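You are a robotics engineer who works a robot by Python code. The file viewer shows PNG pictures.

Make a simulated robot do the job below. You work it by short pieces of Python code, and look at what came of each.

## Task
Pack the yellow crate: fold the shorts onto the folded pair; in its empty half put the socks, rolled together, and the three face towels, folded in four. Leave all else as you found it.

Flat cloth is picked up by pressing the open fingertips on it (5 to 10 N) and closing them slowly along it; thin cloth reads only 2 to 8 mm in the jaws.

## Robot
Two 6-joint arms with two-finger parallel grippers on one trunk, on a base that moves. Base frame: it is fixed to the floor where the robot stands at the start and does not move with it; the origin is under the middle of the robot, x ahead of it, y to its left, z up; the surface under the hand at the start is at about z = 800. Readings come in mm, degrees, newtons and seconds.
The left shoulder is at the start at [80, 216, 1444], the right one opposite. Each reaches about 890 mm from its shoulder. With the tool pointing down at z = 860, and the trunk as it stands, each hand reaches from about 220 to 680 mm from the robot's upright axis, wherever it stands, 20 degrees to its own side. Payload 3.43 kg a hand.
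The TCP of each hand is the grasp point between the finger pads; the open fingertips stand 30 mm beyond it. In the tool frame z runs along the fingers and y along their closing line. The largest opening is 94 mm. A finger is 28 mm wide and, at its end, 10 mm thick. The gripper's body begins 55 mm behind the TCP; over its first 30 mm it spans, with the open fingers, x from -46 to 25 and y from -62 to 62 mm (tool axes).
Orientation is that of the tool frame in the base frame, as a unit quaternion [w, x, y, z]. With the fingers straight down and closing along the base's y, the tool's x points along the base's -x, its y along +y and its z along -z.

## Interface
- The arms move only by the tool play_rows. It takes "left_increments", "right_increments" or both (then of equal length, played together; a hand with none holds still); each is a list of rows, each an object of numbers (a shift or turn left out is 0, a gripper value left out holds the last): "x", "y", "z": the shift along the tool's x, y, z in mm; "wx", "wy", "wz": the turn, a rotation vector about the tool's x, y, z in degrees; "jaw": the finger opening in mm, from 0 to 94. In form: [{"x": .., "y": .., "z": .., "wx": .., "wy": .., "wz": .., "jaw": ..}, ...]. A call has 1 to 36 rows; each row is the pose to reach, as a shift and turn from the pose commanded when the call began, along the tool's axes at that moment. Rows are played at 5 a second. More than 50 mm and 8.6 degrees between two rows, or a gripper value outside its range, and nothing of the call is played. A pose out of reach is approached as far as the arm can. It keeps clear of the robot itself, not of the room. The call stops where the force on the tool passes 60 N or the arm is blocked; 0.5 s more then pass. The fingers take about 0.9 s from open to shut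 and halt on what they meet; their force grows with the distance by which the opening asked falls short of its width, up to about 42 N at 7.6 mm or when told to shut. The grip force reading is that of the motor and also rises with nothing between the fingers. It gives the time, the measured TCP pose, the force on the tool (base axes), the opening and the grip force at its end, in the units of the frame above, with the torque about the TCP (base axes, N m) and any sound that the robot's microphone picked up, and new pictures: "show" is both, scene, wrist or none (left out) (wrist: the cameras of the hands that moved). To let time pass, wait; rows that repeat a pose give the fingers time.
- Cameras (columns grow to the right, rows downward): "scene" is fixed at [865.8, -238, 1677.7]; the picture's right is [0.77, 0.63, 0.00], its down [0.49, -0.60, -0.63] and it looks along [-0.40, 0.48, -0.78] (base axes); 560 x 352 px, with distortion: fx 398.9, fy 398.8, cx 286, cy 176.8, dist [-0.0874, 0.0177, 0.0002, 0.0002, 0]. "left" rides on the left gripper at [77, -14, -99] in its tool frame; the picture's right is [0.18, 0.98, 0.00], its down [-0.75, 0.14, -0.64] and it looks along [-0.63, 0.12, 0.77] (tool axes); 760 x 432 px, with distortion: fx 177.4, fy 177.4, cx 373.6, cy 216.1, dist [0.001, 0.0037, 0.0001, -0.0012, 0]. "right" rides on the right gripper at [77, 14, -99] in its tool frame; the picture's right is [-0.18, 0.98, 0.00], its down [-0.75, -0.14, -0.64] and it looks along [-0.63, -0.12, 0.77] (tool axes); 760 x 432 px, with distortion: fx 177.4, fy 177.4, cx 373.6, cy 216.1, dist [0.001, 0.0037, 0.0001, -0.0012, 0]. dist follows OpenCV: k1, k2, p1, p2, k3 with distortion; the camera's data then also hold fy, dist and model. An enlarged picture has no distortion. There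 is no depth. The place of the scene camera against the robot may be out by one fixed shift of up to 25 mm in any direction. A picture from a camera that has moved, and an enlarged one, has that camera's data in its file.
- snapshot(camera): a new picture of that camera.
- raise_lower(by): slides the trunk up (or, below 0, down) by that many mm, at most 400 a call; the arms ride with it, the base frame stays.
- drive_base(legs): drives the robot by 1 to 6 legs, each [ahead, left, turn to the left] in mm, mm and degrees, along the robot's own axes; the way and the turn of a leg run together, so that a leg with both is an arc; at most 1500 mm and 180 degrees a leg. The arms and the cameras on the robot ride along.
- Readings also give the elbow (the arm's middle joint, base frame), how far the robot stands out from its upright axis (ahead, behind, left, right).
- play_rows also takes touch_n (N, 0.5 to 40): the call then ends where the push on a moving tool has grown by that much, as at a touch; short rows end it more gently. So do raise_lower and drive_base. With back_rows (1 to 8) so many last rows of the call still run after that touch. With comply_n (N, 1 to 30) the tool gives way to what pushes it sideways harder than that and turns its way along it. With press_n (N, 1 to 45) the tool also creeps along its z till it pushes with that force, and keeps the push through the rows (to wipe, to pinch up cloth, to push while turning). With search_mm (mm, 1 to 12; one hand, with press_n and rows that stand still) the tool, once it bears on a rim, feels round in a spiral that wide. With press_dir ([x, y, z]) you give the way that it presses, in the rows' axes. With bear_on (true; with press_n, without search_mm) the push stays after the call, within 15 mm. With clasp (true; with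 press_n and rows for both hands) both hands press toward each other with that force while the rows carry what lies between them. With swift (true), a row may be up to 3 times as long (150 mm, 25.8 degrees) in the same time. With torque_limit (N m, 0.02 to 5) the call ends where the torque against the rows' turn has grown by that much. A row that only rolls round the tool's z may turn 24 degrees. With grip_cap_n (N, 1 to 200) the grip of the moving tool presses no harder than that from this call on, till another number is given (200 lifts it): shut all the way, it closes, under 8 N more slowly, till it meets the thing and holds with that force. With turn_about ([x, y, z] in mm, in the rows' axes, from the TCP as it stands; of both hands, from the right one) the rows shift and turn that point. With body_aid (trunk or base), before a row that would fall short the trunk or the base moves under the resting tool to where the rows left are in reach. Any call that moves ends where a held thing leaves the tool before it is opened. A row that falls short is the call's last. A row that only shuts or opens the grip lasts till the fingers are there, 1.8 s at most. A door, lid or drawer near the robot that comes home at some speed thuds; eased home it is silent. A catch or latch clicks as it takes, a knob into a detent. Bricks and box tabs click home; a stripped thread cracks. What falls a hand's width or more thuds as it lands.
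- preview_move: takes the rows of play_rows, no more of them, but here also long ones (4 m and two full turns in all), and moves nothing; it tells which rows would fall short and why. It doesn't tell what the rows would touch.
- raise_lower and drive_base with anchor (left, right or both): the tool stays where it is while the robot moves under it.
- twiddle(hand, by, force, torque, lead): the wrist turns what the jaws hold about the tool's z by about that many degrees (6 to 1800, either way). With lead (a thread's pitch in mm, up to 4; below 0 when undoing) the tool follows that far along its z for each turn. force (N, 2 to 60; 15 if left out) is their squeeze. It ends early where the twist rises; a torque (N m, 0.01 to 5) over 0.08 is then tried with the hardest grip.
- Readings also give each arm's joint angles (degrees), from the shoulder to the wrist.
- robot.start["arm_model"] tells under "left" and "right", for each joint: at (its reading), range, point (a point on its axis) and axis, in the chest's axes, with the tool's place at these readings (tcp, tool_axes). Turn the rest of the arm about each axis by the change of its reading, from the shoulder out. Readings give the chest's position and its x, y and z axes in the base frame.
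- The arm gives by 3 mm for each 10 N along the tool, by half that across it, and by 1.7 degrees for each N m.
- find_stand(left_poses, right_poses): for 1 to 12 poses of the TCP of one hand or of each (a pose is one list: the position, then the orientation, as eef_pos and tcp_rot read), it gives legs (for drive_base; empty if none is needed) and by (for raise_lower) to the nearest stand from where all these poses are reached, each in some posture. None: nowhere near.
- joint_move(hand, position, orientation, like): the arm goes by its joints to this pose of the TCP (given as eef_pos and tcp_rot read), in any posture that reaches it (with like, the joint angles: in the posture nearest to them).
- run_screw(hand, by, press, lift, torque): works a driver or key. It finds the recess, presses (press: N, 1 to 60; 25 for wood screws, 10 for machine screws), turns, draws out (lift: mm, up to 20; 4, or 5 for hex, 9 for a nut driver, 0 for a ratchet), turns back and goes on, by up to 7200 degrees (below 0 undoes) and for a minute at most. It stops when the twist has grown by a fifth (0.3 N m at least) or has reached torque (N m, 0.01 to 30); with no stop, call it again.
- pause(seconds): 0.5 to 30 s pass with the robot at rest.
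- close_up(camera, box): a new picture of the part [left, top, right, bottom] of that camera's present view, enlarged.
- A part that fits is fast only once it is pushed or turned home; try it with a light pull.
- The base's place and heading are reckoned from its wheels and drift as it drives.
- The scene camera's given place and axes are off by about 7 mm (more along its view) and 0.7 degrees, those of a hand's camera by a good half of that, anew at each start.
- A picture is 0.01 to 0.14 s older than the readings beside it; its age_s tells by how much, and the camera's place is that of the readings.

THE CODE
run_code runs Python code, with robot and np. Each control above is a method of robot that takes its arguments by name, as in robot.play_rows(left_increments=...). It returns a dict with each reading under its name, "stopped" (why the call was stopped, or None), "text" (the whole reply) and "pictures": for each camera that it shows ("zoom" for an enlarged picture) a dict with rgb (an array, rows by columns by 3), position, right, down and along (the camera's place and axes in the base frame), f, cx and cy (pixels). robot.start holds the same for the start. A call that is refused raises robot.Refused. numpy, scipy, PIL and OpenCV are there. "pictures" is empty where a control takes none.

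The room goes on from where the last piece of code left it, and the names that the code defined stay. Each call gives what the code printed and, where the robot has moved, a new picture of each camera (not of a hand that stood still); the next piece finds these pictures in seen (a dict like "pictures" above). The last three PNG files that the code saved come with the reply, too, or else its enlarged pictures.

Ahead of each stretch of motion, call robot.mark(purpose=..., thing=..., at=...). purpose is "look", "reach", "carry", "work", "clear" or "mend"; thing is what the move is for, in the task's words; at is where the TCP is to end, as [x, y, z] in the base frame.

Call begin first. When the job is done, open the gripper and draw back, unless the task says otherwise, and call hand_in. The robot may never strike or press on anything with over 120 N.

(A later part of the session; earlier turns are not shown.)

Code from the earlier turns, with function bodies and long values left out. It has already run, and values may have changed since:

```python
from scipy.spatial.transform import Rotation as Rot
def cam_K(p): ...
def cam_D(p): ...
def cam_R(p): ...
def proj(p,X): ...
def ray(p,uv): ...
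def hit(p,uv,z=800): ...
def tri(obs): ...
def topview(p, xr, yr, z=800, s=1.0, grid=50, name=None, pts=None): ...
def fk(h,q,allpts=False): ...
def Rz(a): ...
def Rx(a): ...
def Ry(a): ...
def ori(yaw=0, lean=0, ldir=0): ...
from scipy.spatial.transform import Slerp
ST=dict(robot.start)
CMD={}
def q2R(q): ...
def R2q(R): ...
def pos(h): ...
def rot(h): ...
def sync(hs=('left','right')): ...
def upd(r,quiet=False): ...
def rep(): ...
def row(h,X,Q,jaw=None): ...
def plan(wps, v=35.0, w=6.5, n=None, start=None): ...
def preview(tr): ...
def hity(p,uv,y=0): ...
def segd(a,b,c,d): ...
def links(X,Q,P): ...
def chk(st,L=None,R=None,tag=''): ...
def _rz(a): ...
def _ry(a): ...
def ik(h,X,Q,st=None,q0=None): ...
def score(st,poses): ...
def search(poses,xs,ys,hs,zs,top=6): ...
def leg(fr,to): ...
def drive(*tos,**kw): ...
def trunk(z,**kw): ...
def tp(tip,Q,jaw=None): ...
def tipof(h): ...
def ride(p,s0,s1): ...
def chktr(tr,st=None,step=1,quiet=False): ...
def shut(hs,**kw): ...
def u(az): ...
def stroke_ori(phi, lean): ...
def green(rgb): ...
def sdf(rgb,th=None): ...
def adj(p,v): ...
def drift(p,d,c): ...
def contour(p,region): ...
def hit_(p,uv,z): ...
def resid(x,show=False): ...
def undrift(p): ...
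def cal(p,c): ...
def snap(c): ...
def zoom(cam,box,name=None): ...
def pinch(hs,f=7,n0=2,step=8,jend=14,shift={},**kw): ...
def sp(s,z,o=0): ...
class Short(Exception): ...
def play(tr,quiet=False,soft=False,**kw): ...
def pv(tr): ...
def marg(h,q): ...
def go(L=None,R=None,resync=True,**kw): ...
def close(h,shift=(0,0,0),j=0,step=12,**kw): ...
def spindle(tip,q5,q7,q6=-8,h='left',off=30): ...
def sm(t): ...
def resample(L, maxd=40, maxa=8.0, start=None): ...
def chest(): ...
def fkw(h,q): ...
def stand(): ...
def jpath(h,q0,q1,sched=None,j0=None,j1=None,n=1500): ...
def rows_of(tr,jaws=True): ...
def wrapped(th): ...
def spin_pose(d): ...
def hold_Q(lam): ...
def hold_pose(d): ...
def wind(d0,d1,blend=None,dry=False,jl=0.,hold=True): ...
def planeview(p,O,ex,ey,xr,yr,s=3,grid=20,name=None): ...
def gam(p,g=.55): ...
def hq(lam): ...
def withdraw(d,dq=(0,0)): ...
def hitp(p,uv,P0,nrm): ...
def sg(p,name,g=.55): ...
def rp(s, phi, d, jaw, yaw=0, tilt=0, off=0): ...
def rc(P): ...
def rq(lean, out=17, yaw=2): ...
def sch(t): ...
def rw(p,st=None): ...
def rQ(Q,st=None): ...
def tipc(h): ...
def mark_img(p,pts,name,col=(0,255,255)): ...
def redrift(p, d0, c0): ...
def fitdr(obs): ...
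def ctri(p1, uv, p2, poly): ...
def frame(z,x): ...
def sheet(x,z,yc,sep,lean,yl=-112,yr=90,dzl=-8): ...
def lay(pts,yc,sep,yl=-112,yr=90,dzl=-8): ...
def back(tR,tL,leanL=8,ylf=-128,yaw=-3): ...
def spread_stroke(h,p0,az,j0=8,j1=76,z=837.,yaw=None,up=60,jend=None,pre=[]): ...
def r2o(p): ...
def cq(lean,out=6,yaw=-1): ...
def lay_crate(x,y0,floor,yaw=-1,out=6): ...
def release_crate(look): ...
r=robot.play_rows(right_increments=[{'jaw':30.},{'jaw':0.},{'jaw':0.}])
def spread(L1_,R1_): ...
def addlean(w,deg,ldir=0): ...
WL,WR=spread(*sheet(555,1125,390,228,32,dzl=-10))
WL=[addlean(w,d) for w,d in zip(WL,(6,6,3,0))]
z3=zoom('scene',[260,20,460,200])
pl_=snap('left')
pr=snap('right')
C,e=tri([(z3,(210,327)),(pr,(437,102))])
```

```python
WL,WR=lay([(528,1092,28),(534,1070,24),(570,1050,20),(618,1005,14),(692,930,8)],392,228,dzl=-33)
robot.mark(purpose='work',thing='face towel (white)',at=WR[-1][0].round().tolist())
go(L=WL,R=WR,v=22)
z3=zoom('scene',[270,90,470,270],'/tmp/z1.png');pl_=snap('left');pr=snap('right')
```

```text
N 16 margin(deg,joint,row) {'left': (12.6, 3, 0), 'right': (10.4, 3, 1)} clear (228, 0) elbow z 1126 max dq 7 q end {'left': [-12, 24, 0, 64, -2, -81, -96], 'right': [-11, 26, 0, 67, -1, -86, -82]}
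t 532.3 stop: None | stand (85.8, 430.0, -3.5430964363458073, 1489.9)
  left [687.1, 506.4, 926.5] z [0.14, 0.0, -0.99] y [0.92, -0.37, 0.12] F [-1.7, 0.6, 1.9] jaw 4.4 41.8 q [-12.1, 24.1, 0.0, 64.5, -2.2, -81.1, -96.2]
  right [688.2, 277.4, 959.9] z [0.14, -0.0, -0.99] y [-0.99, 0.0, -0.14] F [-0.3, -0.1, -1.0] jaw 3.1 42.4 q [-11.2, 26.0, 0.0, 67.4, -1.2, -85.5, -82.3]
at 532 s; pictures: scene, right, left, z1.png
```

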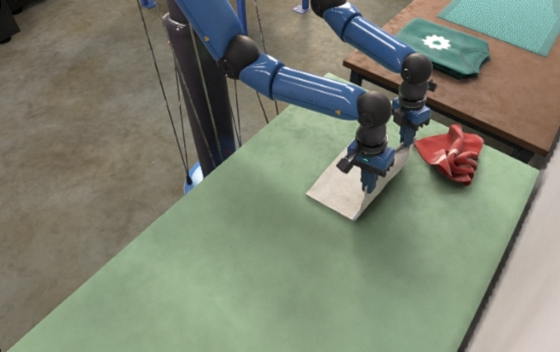

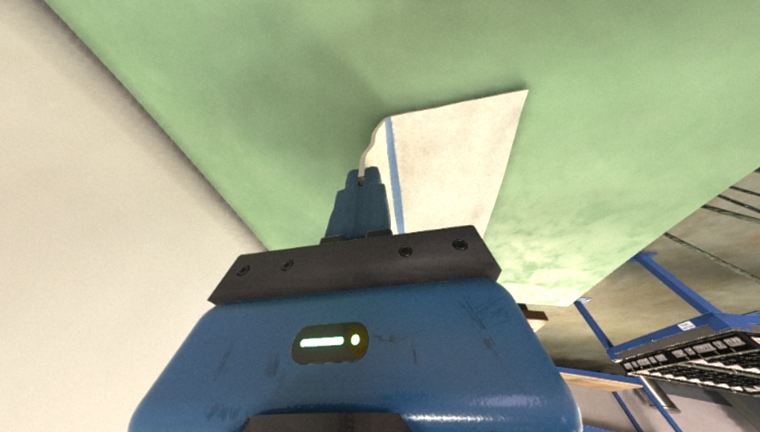

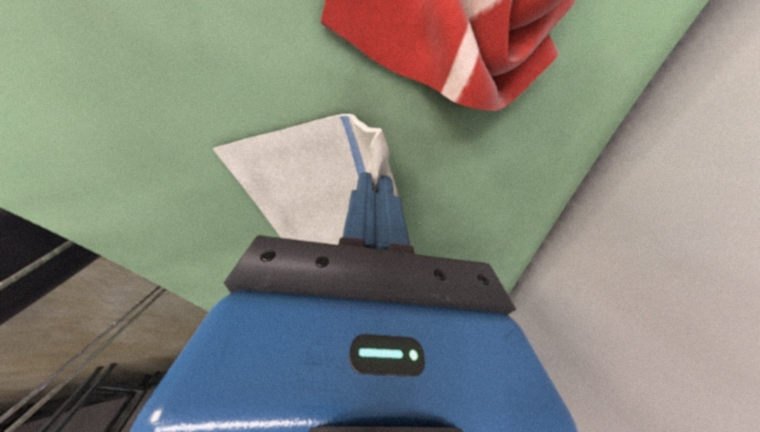

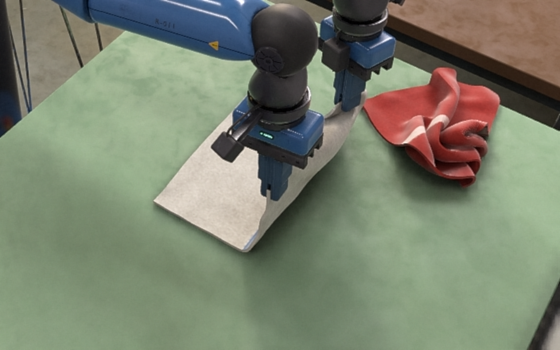

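```python
C=hit(pr,(528,90),804)[0];D=hit(pl_,(213,148),804)[0]
print('C',C,hit(z3,(154,201),804),'D',D,np.linalg.norm(C-D))
print('stripe R',hit(pr,(388,118),808),'stripe L',hit(pl_,(343,116),808))
zl=zoom('left',[310,95,440,215],'/tmp/z1.png');zs=zoom('scene',[365,105,458,175],'/tmp/z2.png')
```

```text
C [528.2 255.5 804. ] [[529.  255.5 804. ]] D [528.1 550.3 804. ] 294.80001696065074
stripe R [[680.9 257.3 808. ]] stripe L [[678.3 550.3 808. ]]
at 533 s; pictures: z1.png, z2.png
```

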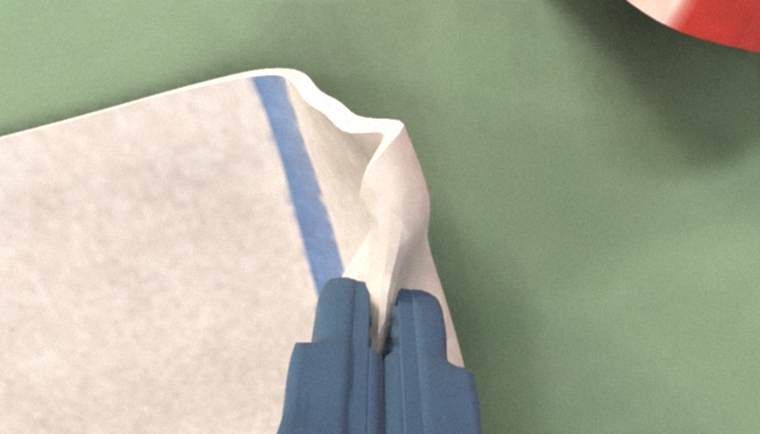

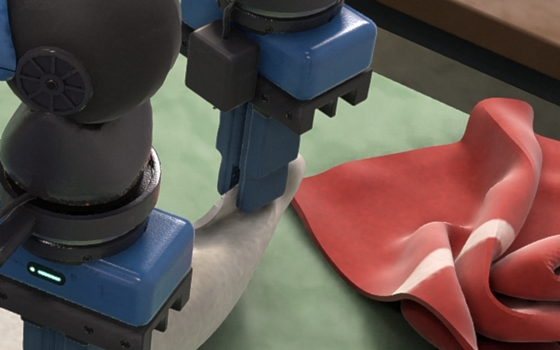

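```python
WL,WR=back(np.array([552.5,272.5,818.]),np.array([584,505,834.]),leanL=4,ylf=-130,yaw=0)
robot.mark(purpose='work',thing='face towel (white)',at=WR[-1][0].round().tolist())
go(L=WL,R=WR,v=20,w=5)
sync(['left']);XL,QL=pos('left'),rot('left')
tr={'left':[(XL-QL[:,1]*s+[0,0,dz],QL,j) for s,dz,j in((0,0,30),(3,0,56),(10,0,70),(18,0,70),(22,0,70))]}
play(tr,soft=True)
zl=zoom('left',[230,50,530,250],'/tmp/z2.png');zs=zoom('scene',[330,115,440,205],'/tmp/z1.png')
```

```text
N 13 margin(deg,joint,row) {'left': (34.4, 5, 0), 'right': (29.9, 5, 0)} clear (228, 0) elbow z 1126 max dq 8 q end {'left': [-16, 10, 0, 74, -1, -80, -111], 'right': [-19, -13, 0, 81, -29, -24, -52]}
t 535.5 stop: None | stand (86.2, 430.0, -3.5430964363458073, 1489.9)
  left [582.4, 504.5, 864.0] z [0.07, -0.0, -1.0] y [0.76, -0.64, 0.06] F [-2.2, -1.1, 1.0] jaw 4.4 42.2 q [-15.6, 10.1, 0.0, 73.8, -1.2, -80.0, -110.8]
  right [529.7, 273.0, 838.3] z [0.74, 0.01, -0.67] y [-0.67, 0.0, -0.74] F [-0.3, -2.3, -0.3] jaw 3.1 42.4 q [-18.8, -13.3, 0.0, 81.5, -27.8, -23.8, -53.9]
t 537.3 stop: None | stand (86.0, 430.1, -3.5488149620712166, 1489.9)
  left [565.1, 518.5, 862.0] z [0.07, -0.0, -1.0] y [0.76, -0.64, 0.06] F [-1.8, 0.8, 0.2] jaw 69.7 0.1 q [-14.5, 6.6, 0.0, 77.8, -1.0, -80.6, -111.9]
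  right [529.9, 273.1, 838.8] z [0.74, 0.01, -0.67] y [-0.67, 0.0, -0.74] F [-0.3, -2.4, -0.3] jaw 3.1 42.1 q [-18.8, -13.3, 0.0, 81.5, -27.7, -23.9, -54.0]
at 537 s; pictures: scene, right, left, z2.png, z1.png
```

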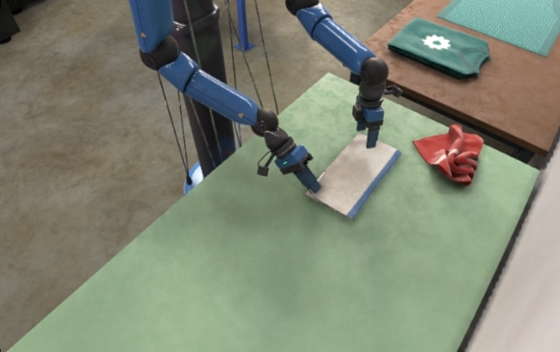

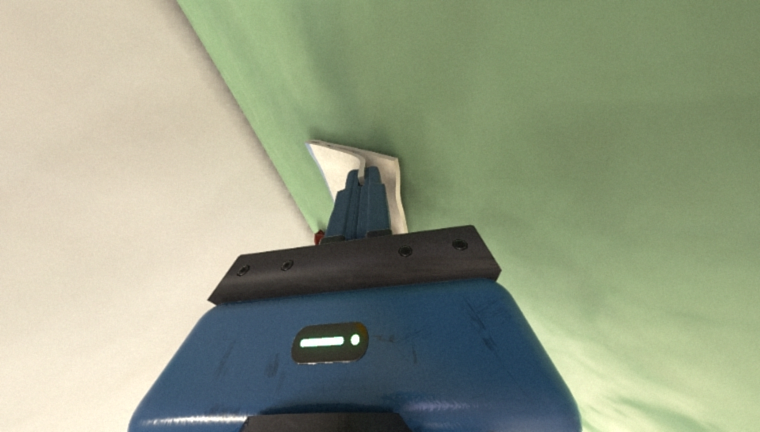

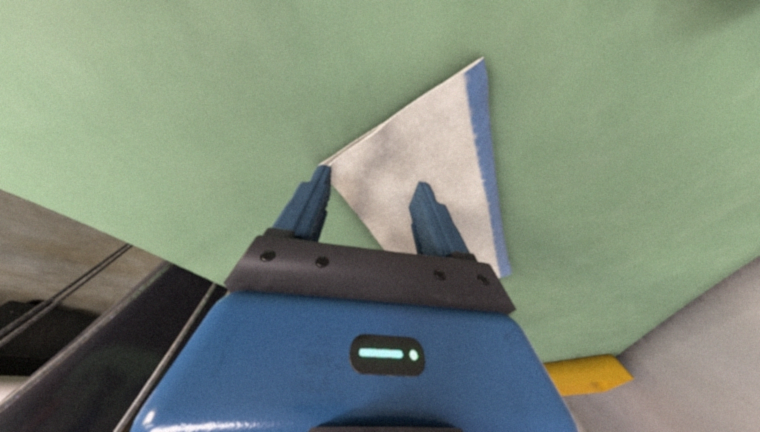

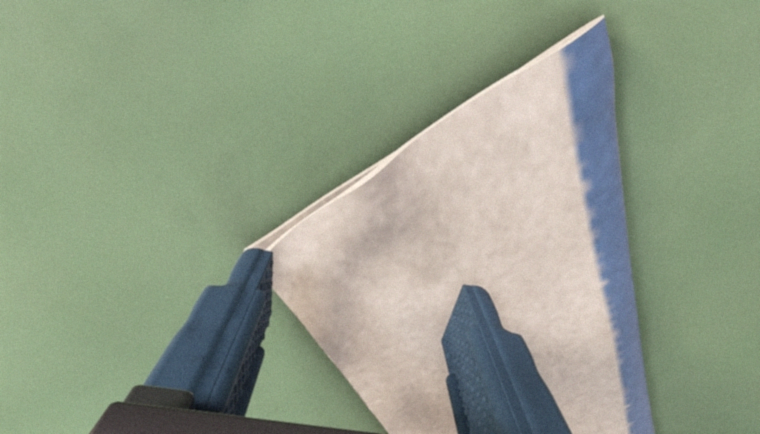

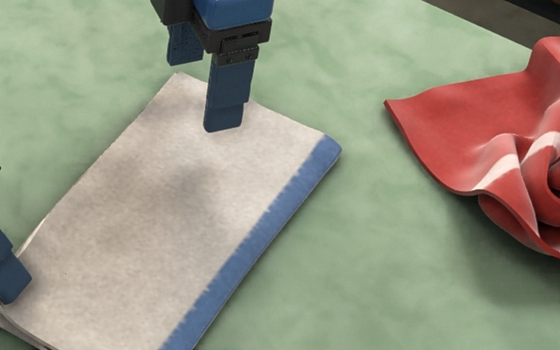

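```python
def to_second(Xc,yaw):
    sync();XL,QL,XR,QR=pos('left'),rot('left'),pos('right'),rot('right')
    oR=[(XR-QR[:,1]*s+np.array([dx,0,dz]),QR,j) for s,dx,dz,j in((0,0,0,12),(2,0,0,20),(6,0,0,22),(9,-2,1,22),(10,-10,3,22))]
    WR=[(oR[-1][0]+[-30,0,22],QR,26),((XR+Xc)/2+[-35,-25,40],ori(48+yaw,26,0),40),(Xc,ori(yaw),46)]
    tR=oR+plan({'right':WR},start={'right':oR[-1]})['right']
    LC=(rw([490,200,1100]),rQ(ori(-45,26,-20)),44)
    tL=plan({'left':[(XL+[0,15,80],QL,60),LC]},n=len(tR)-3)['left'];tL+=[tL[-1]]*(len(tR)-len(tL))
    tr={'left':tL[:len(tR)],'right':tR};m=chktr(tr);t=pv(tr);print(t)
    if 'every' in t and m[1]>125 and m[0]>1: play(tr,soft=True)
robot.mark(purpose='reach',thing='face towel (white)',at=[602,403,900])
to_second(np.array([602,403,900.]),0)
pr=snap('right');t1=topview(pr,(460,740),(200,600),z=808,s=1.8,name='/tmp/z2.png',grid=50)
t1=topview(zoom('scene',[280,110,430,240]),(460,740),(200,600),z=808,s=1.8,name='/tmp/z1.png',grid=50)
```

```text
N 24 margin(deg,joint,row) {'left': (8.6, 5, 13), 'right': (29.8, 5, 21)} clear (216, 23) elbow z 1126 max dq 6 q end {'left': [3, 2, 0, 124, 10, -101, -44], 'right': [-27, 23, 0, 61, 0, -85, 23]}
every row is in reach
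t 542.6 stop: None | stand (86.1, 430.0, -3.5488149620712166, 1489.9)
  left [587.0, 599.2, 1100.3] z [0.41, -0.17, -0.9] y [0.71, 0.68, 0.19] F [-3.2, 0.2, 0.4] jaw 43.9 0.0 q [2.6, 1.3, 0.0, 124.5, 9.8, -101.1, -43.6]
  right [602.6, 402.2, 899.5] z [-0.0, -0.0, -1.0] y [0.01, 1.0, -0.0] F [-0.3, 0.8, -0.3] jaw 44.9 0.1 q [-26.8, 23.3, 0.0, 61.3, -0.2, -84.6, 23.6]
at 543 s; pictures: scene, right, left, z2.png, z1.png
```

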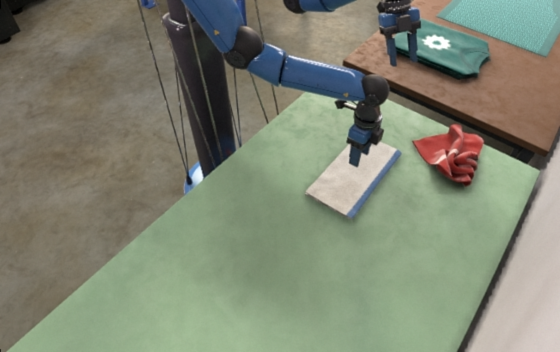

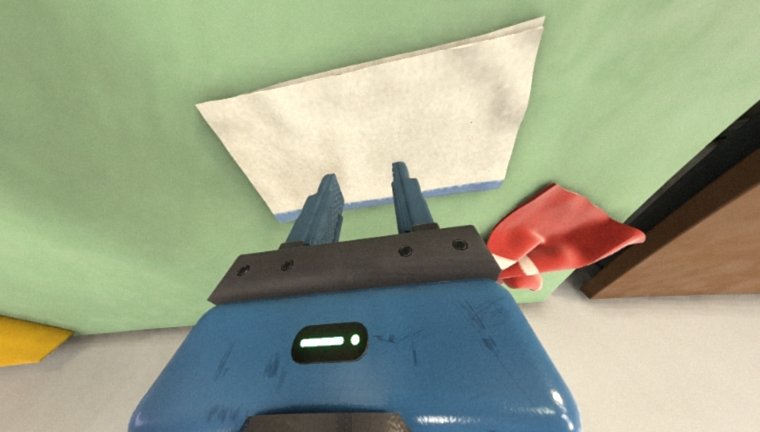

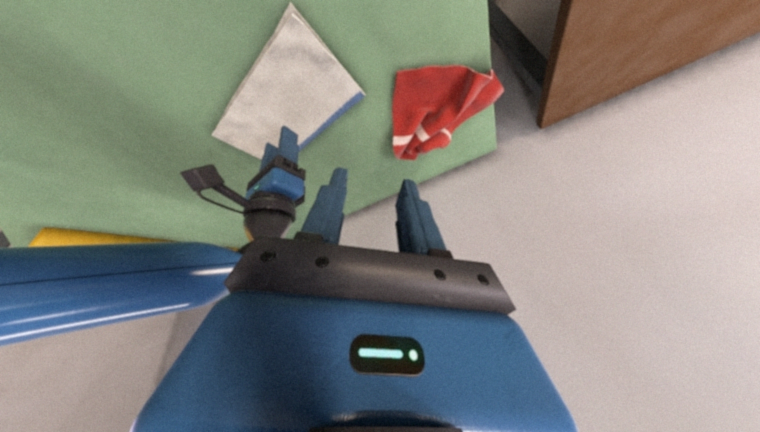

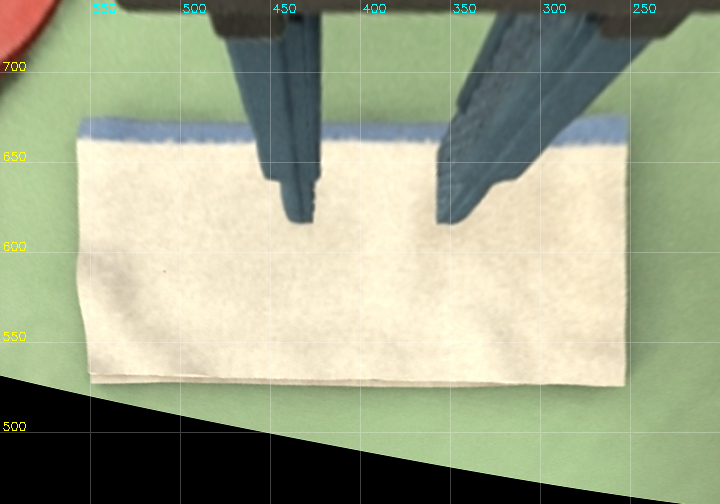

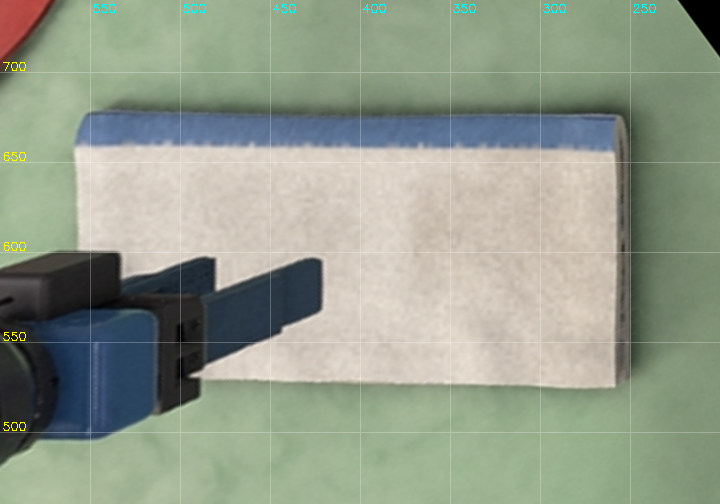

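```python
Xc=np.array([601.5,404,842.]);Qc=ori(0)
robot.mark(purpose='work',thing='face towel (white)',at=Xc.tolist())
go(R=[(Xc,Qc,46)],v=25,quiet=True)
pinch(['right'],f=8,n0=3)
RC=(rw([672,-70,1085]),rQ(ori(0,6,0)),0)
robot.mark(purpose='carry',thing='face towel (white)',at=[728,-646,1085])
go(R=[(Xc+[0,0,70],Qc,0),(Xc+[25,-15,175],ori(-1,2,0),0),RC],v=26)
assert ST['right_grip_width']>4
zl=zoom('left',[200,120,420,280],'/tmp/z1.png')
r=drive(r2o((68,-570,2)))
pl_=snap('left');pr=snap('right')
```

```text
t 547.2 stop: None | stand (85.1, 430.3, -3.5488149620712166, 1489.9)
  left [586.3, 599.4, 1100.6] z [0.41, -0.17, -0.9] y [0.71, 0.68, 0.19] F [-2.1, -0.7, 1.0] jaw 43.9 0.0 q [2.6, 1.3, 0.0, 124.5, 9.8, -101.1, -43.6]
  right [603.0, 405.7, 837.1] z [0.01, 0.0, -1.0] y [-0.0, 1.0, 0.0] F [-1.5, 0.5, 8.7] jaw 8.5 41.0 q [-27.0, 28.7, 0.0, 40.3, 0.0, -68.6, 23.2]
N 15 margin(deg,joint,row) {'right': (9.9, 5, 9)} clear (212, 3) elbow z 1129 max dq 8 q end {'right': [-14, 42, 0, 62, -1, -98, 14]}
t 550.8 stop: None | stand (86.0, 430.2, -3.5488149620712166, 1489.9)
  left [587.0, 599.3, 1100.3] z [0.41, -0.17, -0.9] y [0.71, 0.68, 0.19] F [-2.1, -0.3, 0.1] jaw 43.9 0.0 q [2.6, 1.3, 0.0, 124.5, 9.9, -101.1, -43.6]
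  right [750.9, 318.1, 1080.1] z [0.1, -0.02, -1.0] y [0.06, 1.0, -0.01] F [0.3, -0.6, -0.4] jaw 8.2 40.9 q [-14.4, 42.4, 0.0, 60.9, -2.0, -98.0, 14.2]
t 556.9 stop: None | stand (42.6, -587.3, -1.868114540264122, 1489.9)
  left [538.4, -404.0, 1100.1] z [0.41, -0.16, -0.9] y [0.69, 0.7, 0.19] F [-1.3, 1.1, 1.9] jaw 43.9 0.1 q [2.6, 1.3, 0.0, 124.5, 9.9, -101.1, -43.6]
  right [710.2, -679.9, 1080.1] z [0.1, -0.01, -1.0] y [0.04, 1.0, -0.01] F [-1.0, -0.4, -1.2] jaw 8.2 40.7 q [-14.5, 42.3, 0.0, 61.0, -2.0, -98.0, 14.3]
at 557 s; pictures: scene, right, left, z1.png
```

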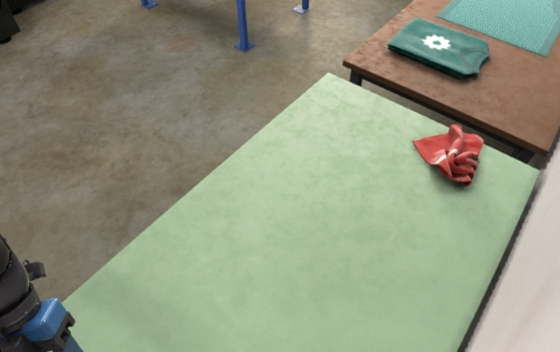

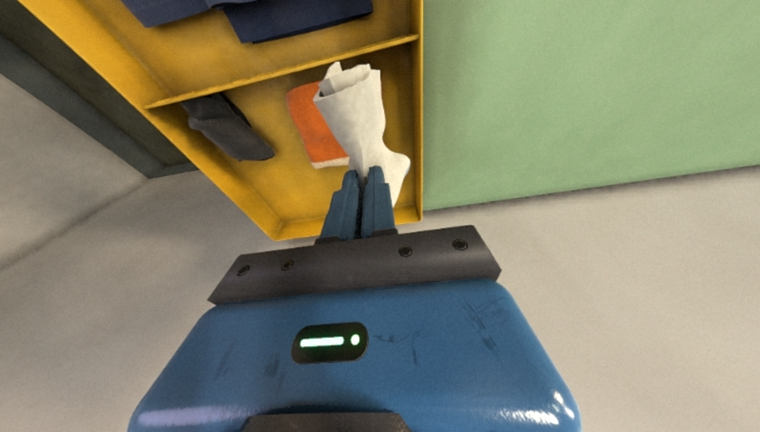

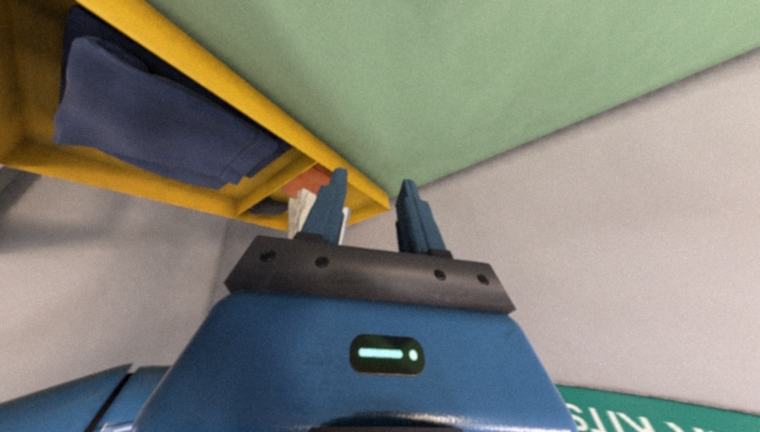

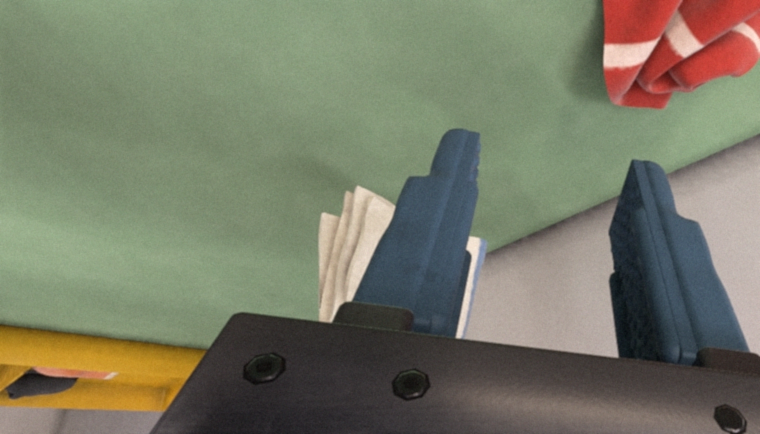

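```python
dl,dr=hit(pr,(416,37),872)[0],hit(pr,(146,106),872)[0];print('div L',dl,'div R',dr,'far L',hit(pr,(421,219),877))
cy=np.degrees(np.arctan2(dl[1]-dr[1],dl[0]-dr[0]))-90;print('crate yaw',cy)
print('orange fold side',hit(pr,(288,93),826),hit(pr,(314,168),826))
# first towel was laid, relative to the divider's left end (649.7,-589.9; yaw -1.07), from (737,-634)
o=dl+Rz(cy+1.07)@np.array([737-649.7,-634+589.9,0]);print(o)
def lay_crate2(o,floor,yaw,out=6,rise=0):
    d=Rz(yaw)@np.array([0,-1,0.]);o=np.array([o[0],o[1],floor])
    return [tp(o+d*s+[0,0,h],cq(l,out,yaw),0) for s,h,l in((0,138,14),(22,114,28),(68,82+rise*.4,34),(118,46+rise*.8,39),(156,21+rise,44))]
WR=lay_crate2(o,826,cy,rise=6)
for z in (1340,1330):
    for w in [(pos('right')-[0,0,70],rot('right'))]+WR[::2]: chk(stand()[:3]+(z,),R=w)
```

```text
div L [ 642.9 -604.9  872. ] div R [ 630.8 -996.   872. ] far L [[ 963.5 -610.   877. ]]
crate yaw -1.772073282335299
orange fold side [[ 664.4 -805.4  826. ]] [[ 800.6 -826.6  826. ]]
[ 729.7 -650.1  872. ]
 r: [-14, 46, 69, -2, -110, 14] e0 m5(j5) elb[394, -743, 1114] | 
 r: [-11, 46, 65, 13, -101, 16] e0 m14(j5) elb[397, -758, 1114] | 
 r: [2, 41, 58, 34, -93, 3] e0 m22(j5) elb[380, -825, 1091] | 
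 r: [14, 52, 22, 45, -82, -21] e0 m10(j3) elb[411, -888, 1144] | 
 r: [-14, 46, 70, -2, -111, 14] e0 m4(j5) elb[396, -743, 1107] | 
 r: [-11, 46, 65, 13, -103, 16] e0 m12(j5) elb[399, -757, 1107] | 
 r: [2, 41, 60, 34, -94, 4] e0 m21(j5) elb[381, -825, 1082] | 
 r: [14, 49, 29, 44, -85, -18] e0 m17(j3) elb[403, -886, 1121] |
at 557 s; pictures: none, as the robot has not moved
```

```python
robot.mark(purpose='carry',thing='face towel (white)',at=WR[-1][0].round().tolist())
trunk(1420);trunk(1330,anchor='right');CMD['right'][2]=0.
go(R=WR,v=18,w=5)
zr=zoom('right',[240,30,600,260],'/tmp/z2.png')
```

```text
t 558.3 stop: None | stand (43.2, -589.2, -1.8795671701348944, 1419.8)
  left [539.1, -405.1, 1030.6] z [0.41, -0.16, -0.9] y [0.69, 0.7, 0.19] F [-2.5, -1.9, 1.2] jaw 43.9 0.1 q [2.7, 1.4, 0.0, 124.5, 9.9, -101.2, -43.7]
  right [710.7, -682.0, 1010.4] z [0.1, -0.01, -1.0] y [0.04, 1.0, -0.01] F [-0.8, 0.6, -1.9] jaw 8.2 40.8 q [-14.4, 42.3, 0.0, 61.1, -2.0, -98.1, 14.3]
t 560.2 stop: None | stand (43.0, -589.2, -1.8795671701348944, 1330.7)
  left [539.0, -405.2, 941.6] z [0.41, -0.16, -0.9] y [0.69, 0.7, 0.19] F [-2.6, -1.2, 1.5] jaw 43.9 0.1 q [2.7, 1.4, 0.0, 124.5, 9.9, -101.2, -43.7]
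  right [711.1, -681.8, 1011.1] z [0.1, -0.01, -1.0] y [0.04, 1.0, -0.01] F [-1.0, 0.3, -0.7] jaw 8.2 40.9 q [-14.4, 46.5, 0.0, 69.8, -2.1, -111.0, 13.8]
N 17 margin(deg,joint,row) {'right': (5.2, 5, 0)} clear (347, 2) elbow z 969 max dq 6 q end {'right': [14, 49, 0, 30, 44, -85, -18]}
t 564.1 stop: None | stand (42.9, -589.1, -1.8795671701348944, 1330.7)
  left [538.8, -405.1, 940.9] z [0.41, -0.16, -0.9] y [0.69, 0.7, 0.19] F [-2.7, -1.3, 1.5] jaw 43.9 0.1 q [2.7, 1.3, 0.0, 124.5, 9.9, -101.1, -43.7]
  right [720.6, -826.5, 874.0] z [0.13, 0.68, -0.72] y [0.02, 0.72, 0.69] F [1.6, 0.1, 0.1] jaw 7.5 37.6 q [13.5, 48.3, 0.0, 30.9, 44.1, -85.5, -17.4]
at 564 s; pictures: scene, right, left, z2.png
```

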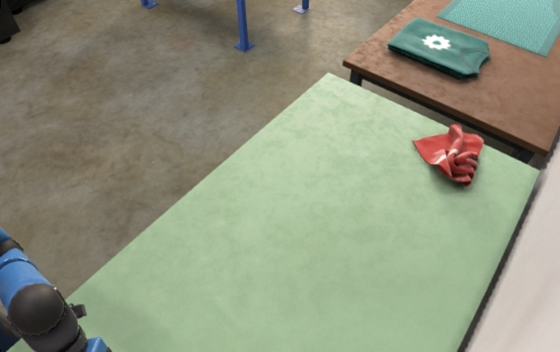

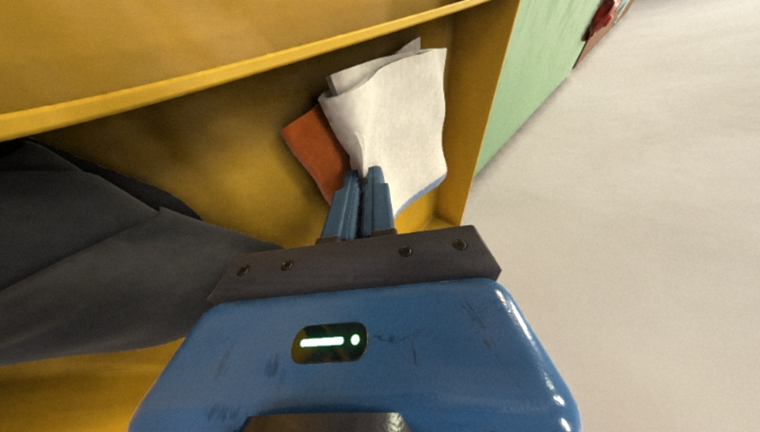

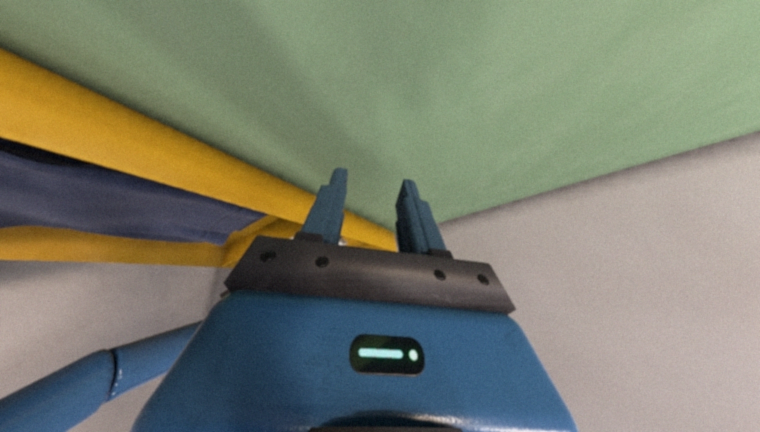

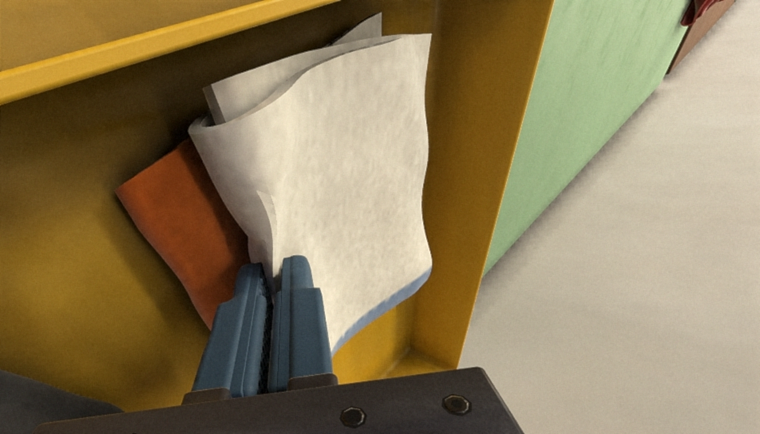

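```python
z1=zoom('right',[300,25,460,135]);sg(z1,'/tmp/z1.png',.8)
for nm,uv,z in [('orange corner',(117,190),826),('white low corner',(203,88),835),('white low corner2',(381,14),815),('white top corner',(431,34),830),('white top far',(431,268),830),('white fold near',(190,127),850)]:
    print(nm,hit(zr,uv,z))
print(tipof('right'),zr['position'])
t1=topview(snap('right'),(620,860),(-900,-600),z=832,s=2.2,name='/tmp/z2.png',grid=50)
```

```text
orange corner [[ 669.4 -840.7  826. ]]
white low corner [[ 652.2 -801.7  835. ]]
white low corner2 [[ 654.9 -675.   815. ]]
white top corner [[ 668.6 -651.4  830. ]]
white top far [[ 837.1 -621.7  830. ]]
white fold near [[ 657.1 -819.2  850. ]]
[ 724.5 -806.   852.5] [ 635.5 -875.7  955.4]
at 564 s; pictures: z1.png, z2.png
```

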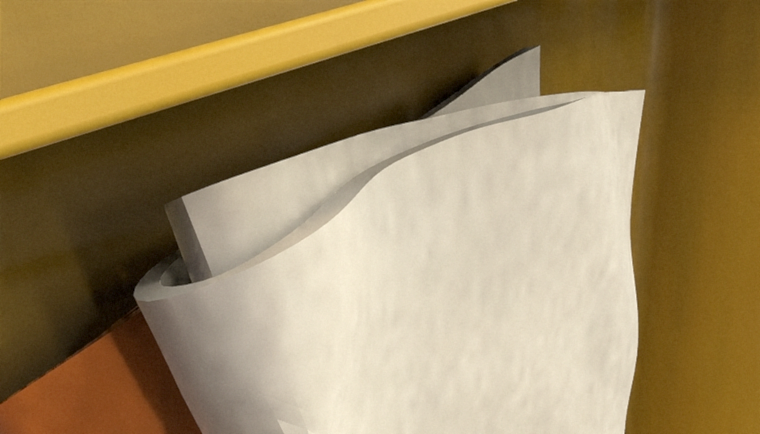

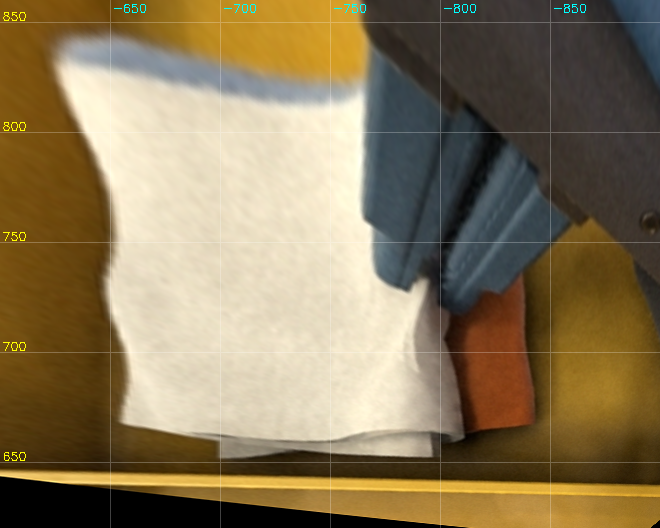

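```python
look=(np.array([700,-790,990.]),cq(8,12,cy),44)
robot.mark(purpose='clear',thing='face towel (white)',at=look[0].tolist())
release_crate(look)
zr=zoom('right',[230,30,520,210],'/tmp/z2.png');pr=snap('right')
t1=topview(zr,(620,860),(-900,-600),z=842,s=2.2,name='/tmp/z1.png',grid=50)
```

```text
N 15 margin(deg,joint,row) {'right': (7.6, 5, 14)} clear (431, 0) elbow z 969 max dq 11 q end {'right': [-1, 37, 0, 83, 8, -107, 5]}
every row is in reach
t 568.7 stop: None | stand (42.8, -589.3, -1.8795671701348944, 1330.7)
  left [538.9, -405.5, 940.7] z [0.41, -0.16, -0.9] y [0.69, 0.7, 0.19] F [-2.9, 0.1, 1.5] jaw 43.9 0.2 q [2.6, 1.3, 0.0, 124.4, 9.9, -101.0, -43.7]
  right [699.9, -790.7, 990.1] z [0.21, 0.13, -0.97] y [0.03, 0.99, 0.14] F [-1.2, -0.5, -1.9] jaw 44.5 0.1 q [-0.7, 36.9, 0.0, 82.9, 8.4, -107.5, 4.6]
at 569 s; pictures: scene, right, z2.png, z1.png
```

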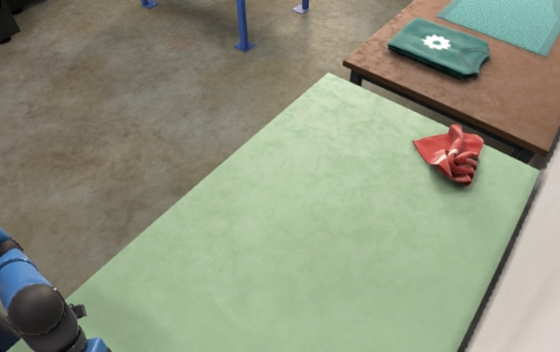

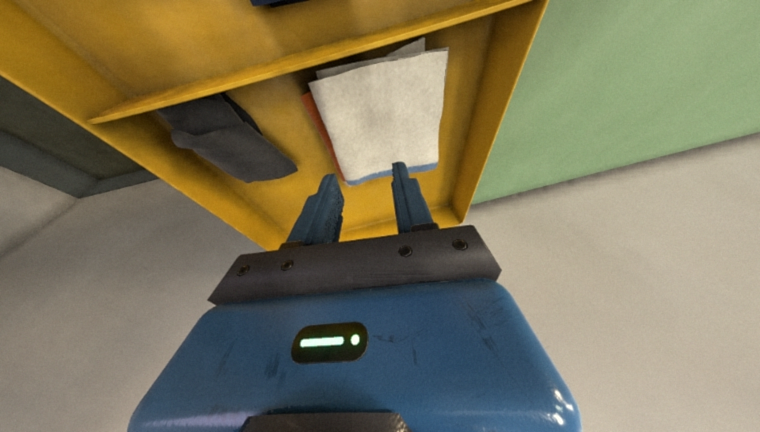

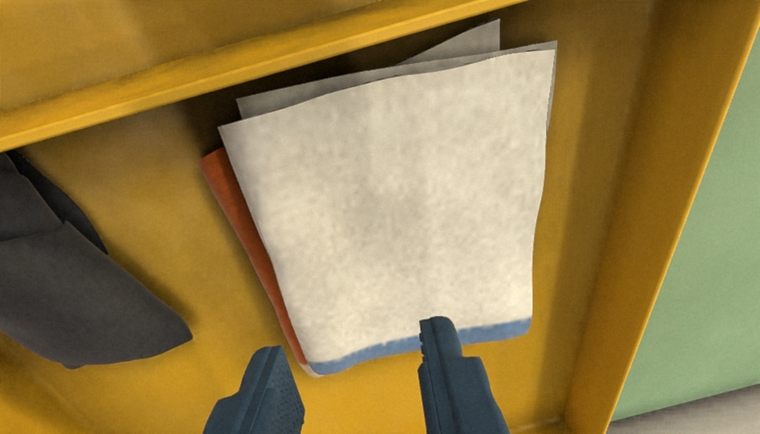

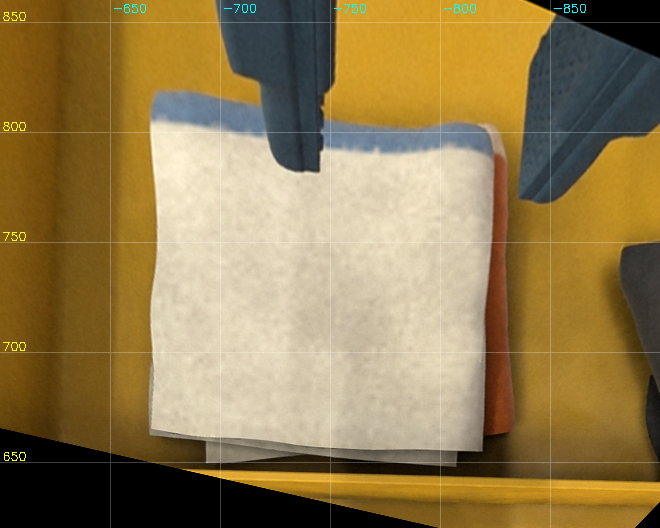

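```python
RV=(rw([545,-170,985]),rQ(ori(30,26,25)),50);LV=(rw([520,200,975]),rQ(ori(-60,22,-10)),40)
robot.mark(purpose='reach',thing='face towel (red)',at=[610,600,975])
go(L=[LV],R=[RV])
r=drive(r2o((42,440,0)))
pl_=snap('left');pr=snap('right')
zs1=zoom('scene',[295,150,388,208]);mark_img(zs1,tipc('right'),'/tmp/z1.png')
zs2=zoom('scene',[355,60,448,118]);mark_img(zs2,tipc('left'),'/tmp/z2.png')
print(proj(zs1,tipc('right')).round().tolist(),proj(zs2,tipc('left')).round().tolist())
```

```text
N 7 margin(deg,joint,row) {'left': (5.1, 5, 6), 'right': (6.3, 5, 2)} clear (386, 6) elbow z 970 max dq 7 q end {'left': [0, 11, 0, 121, 4, -110, -58], 'right': [-1, 14, 0, 118, 11, -107, -24]}
t 570.6 stop: None | stand (42.9, -589.3, -1.8795671701348944, 1330.7)
  left [568.8, -406.7, 974.8] z [0.36, -0.07, -0.93] y [0.83, 0.48, 0.29] F [-1.4, -0.1, 0.2] jaw 41.1 0.1 q [-0.5, 10.6, 0.0, 121.2, 3.7, -110.2, -57.7]
  right [582.2, -776.7, 985.2] z [0.4, 0.17, -0.9] y [-0.46, 0.89, -0.04] F [-0.7, -0.6, -0.5] jaw 50.7 0.2 q [-1.2, 13.8, 0.0, 117.7, 10.7, -107.4, -23.5]
t 576.8 stop: None | stand (68.5, 443.7, -3.124210881116376, 1330.7)
  left [598.3, 614.7, 974.8] z [0.36, -0.09, -0.93] y [0.84, 0.46, 0.29] F [-2.5, 0.3, 2.5] jaw 41.1 0.0 q [-0.5, 10.6, 0.0, 121.2, 3.7, -110.1, -57.7]
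  right [603.7, 244.4, 985.3] z [0.4, 0.16, -0.9] y [-0.45, 0.89, -0.04] F [-0.8, 0.5, -0.5] jaw 50.7 0.0 q [-1.2, 13.8, 0.0, 117.6, 10.7, -107.4, -23.4]
[[223.0, 105.0], [225.0, 88.0], [290.0, 75.0], [288.0, 93.0], [211.0, 199.0], [209.0, 218.0], [276.0, 206.0], [278.0, 187.0]] [[307.0, 213.0], [328.0, 210.0], [331.0, 234.0], [310.0, 237.0], [222.0, 225.0], [201.0, 228.0], [202.0, 252.0], [223.0, 249.0]]
at 577 s; pictures: scene, right, left, z1.png, z2.png
```

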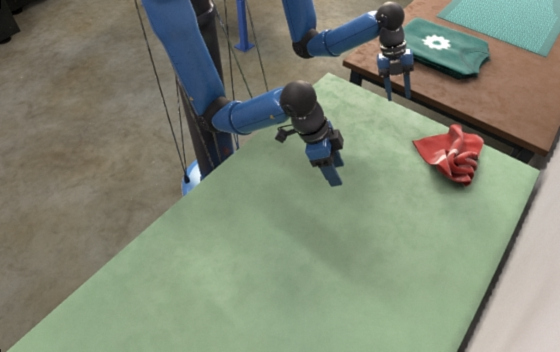

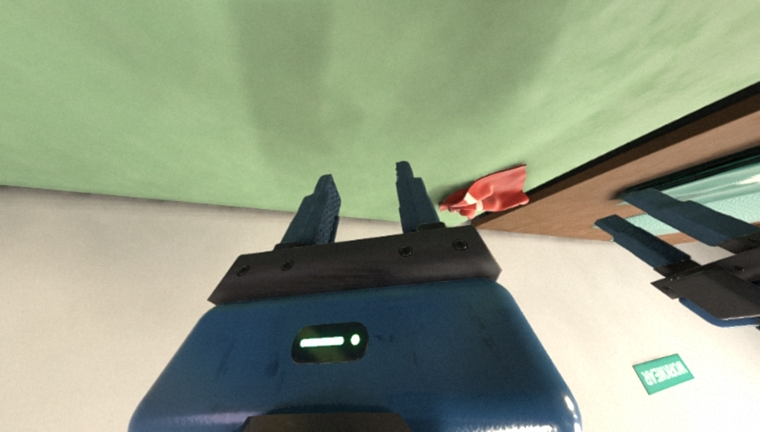

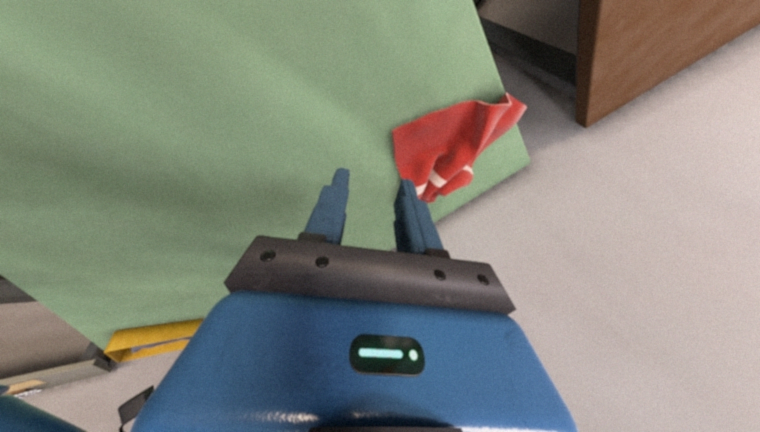

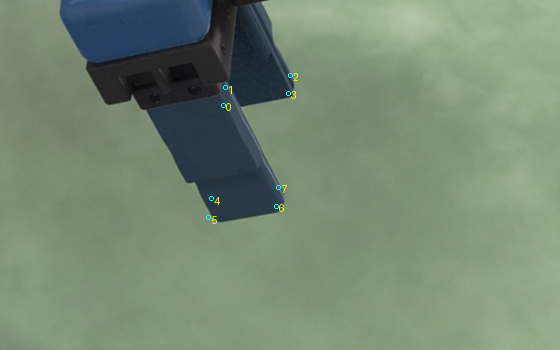

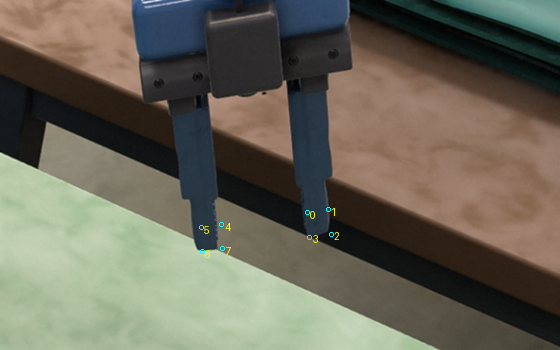

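```python
fitdr([(zs1,tipc('right')[[3,5,6]],[(293,98),(215,224),(283,211)]),(zs2,tipc('left')[[3,2,6,7]],[(307,237),(329,234),(196,251),(217,249)])])
zs=zoom('scene',[403,115,496,195],'/tmp/z1.png');zl=zoom('left',[370,80,545,210],'/tmp/z2.png')
t1=topview(zl,(620,860),(540,820),z=805,s=2.5,name='/tmp/z3.png',grid=20)
print(hit(zs,(112,116),804))
```

```text
DR [-28.2  10.    3.9] res mm [-0.1 -0.1 -0.  -0.2  0.   0.2 -0.5 -0.2 -0.7 -0.2  0.7  0.4  0.6  0.1  0.5]
[[683.1 623.1 804. ]]
at 577 s; pictures: z1.png, z2.png, z3.png
```

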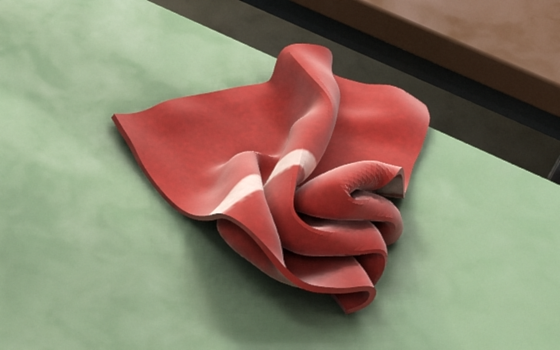

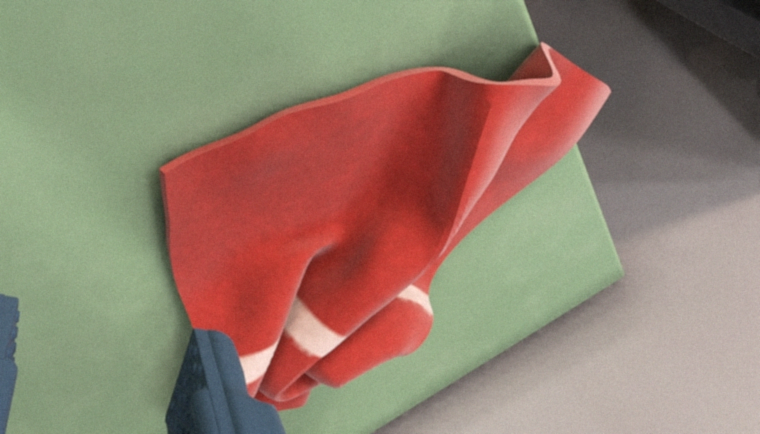

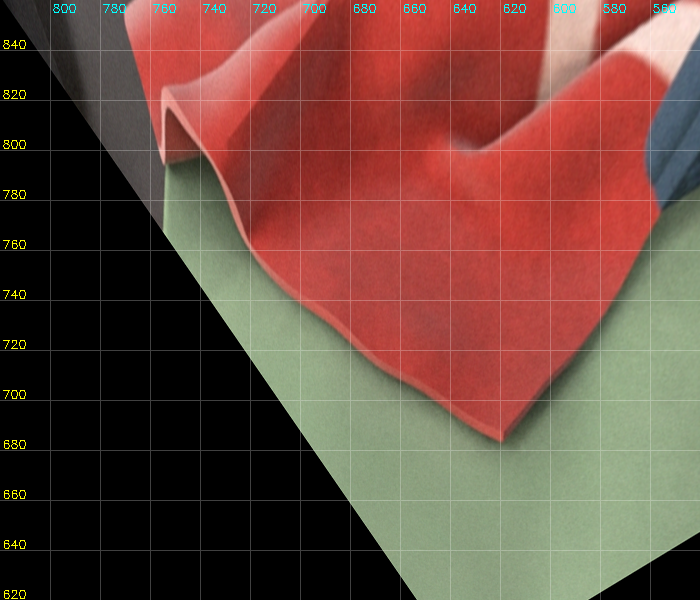

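```python
QA=ori(-81);XA=np.array([714,625.5,838.])
robot.mark(purpose='reach',thing='face towel (red)',at=XA.round().tolist())
go(L=[(XA+[-15,-2,50],QA,39),(XA,QA,39)],v=30,quiet=True)
pinch(['left'],f=7,n0=3,shift={'left':[4,1,0]})
robot.mark(purpose='carry',thing='face towel (red)',at=rw([515,20,1290]).round().tolist())
go(L=[(np.array([722,622,900.]),QA,0),(np.array([730,605,965.]),ori(-90,8,-5),0)],v=25,quiet=True)
print(ST['left_grip_width']);assert ST['left_grip_width']>2
zr=zoom('right',[400,110,640,290],'/tmp/z3.png')
```

```text
t 585.9 stop: None | stand (67.3, 443.2, -3.135653038072837, 1330.7)
  left [716.8, 626.2, 834.0] z [-0.0, -0.0, -1.0] y [0.99, 0.16, -0.0] F [-3.8, -0.6, 6.1] jaw 4.8 7.3 q [0.3, 35.3, 0.0, 58.2, 0.1, -93.6, -78.0]
  right [602.8, 244.0, 985.7] z [0.4, 0.16, -0.9] y [-0.44, 0.9, -0.03] F [-0.8, 0.5, -1.2] jaw 50.7 0.0 q [-1.2, 13.8, 0.0, 117.6, 10.7, -107.4, -23.4]
4.4
at 588 s; pictures: scene, left, z3.png
```

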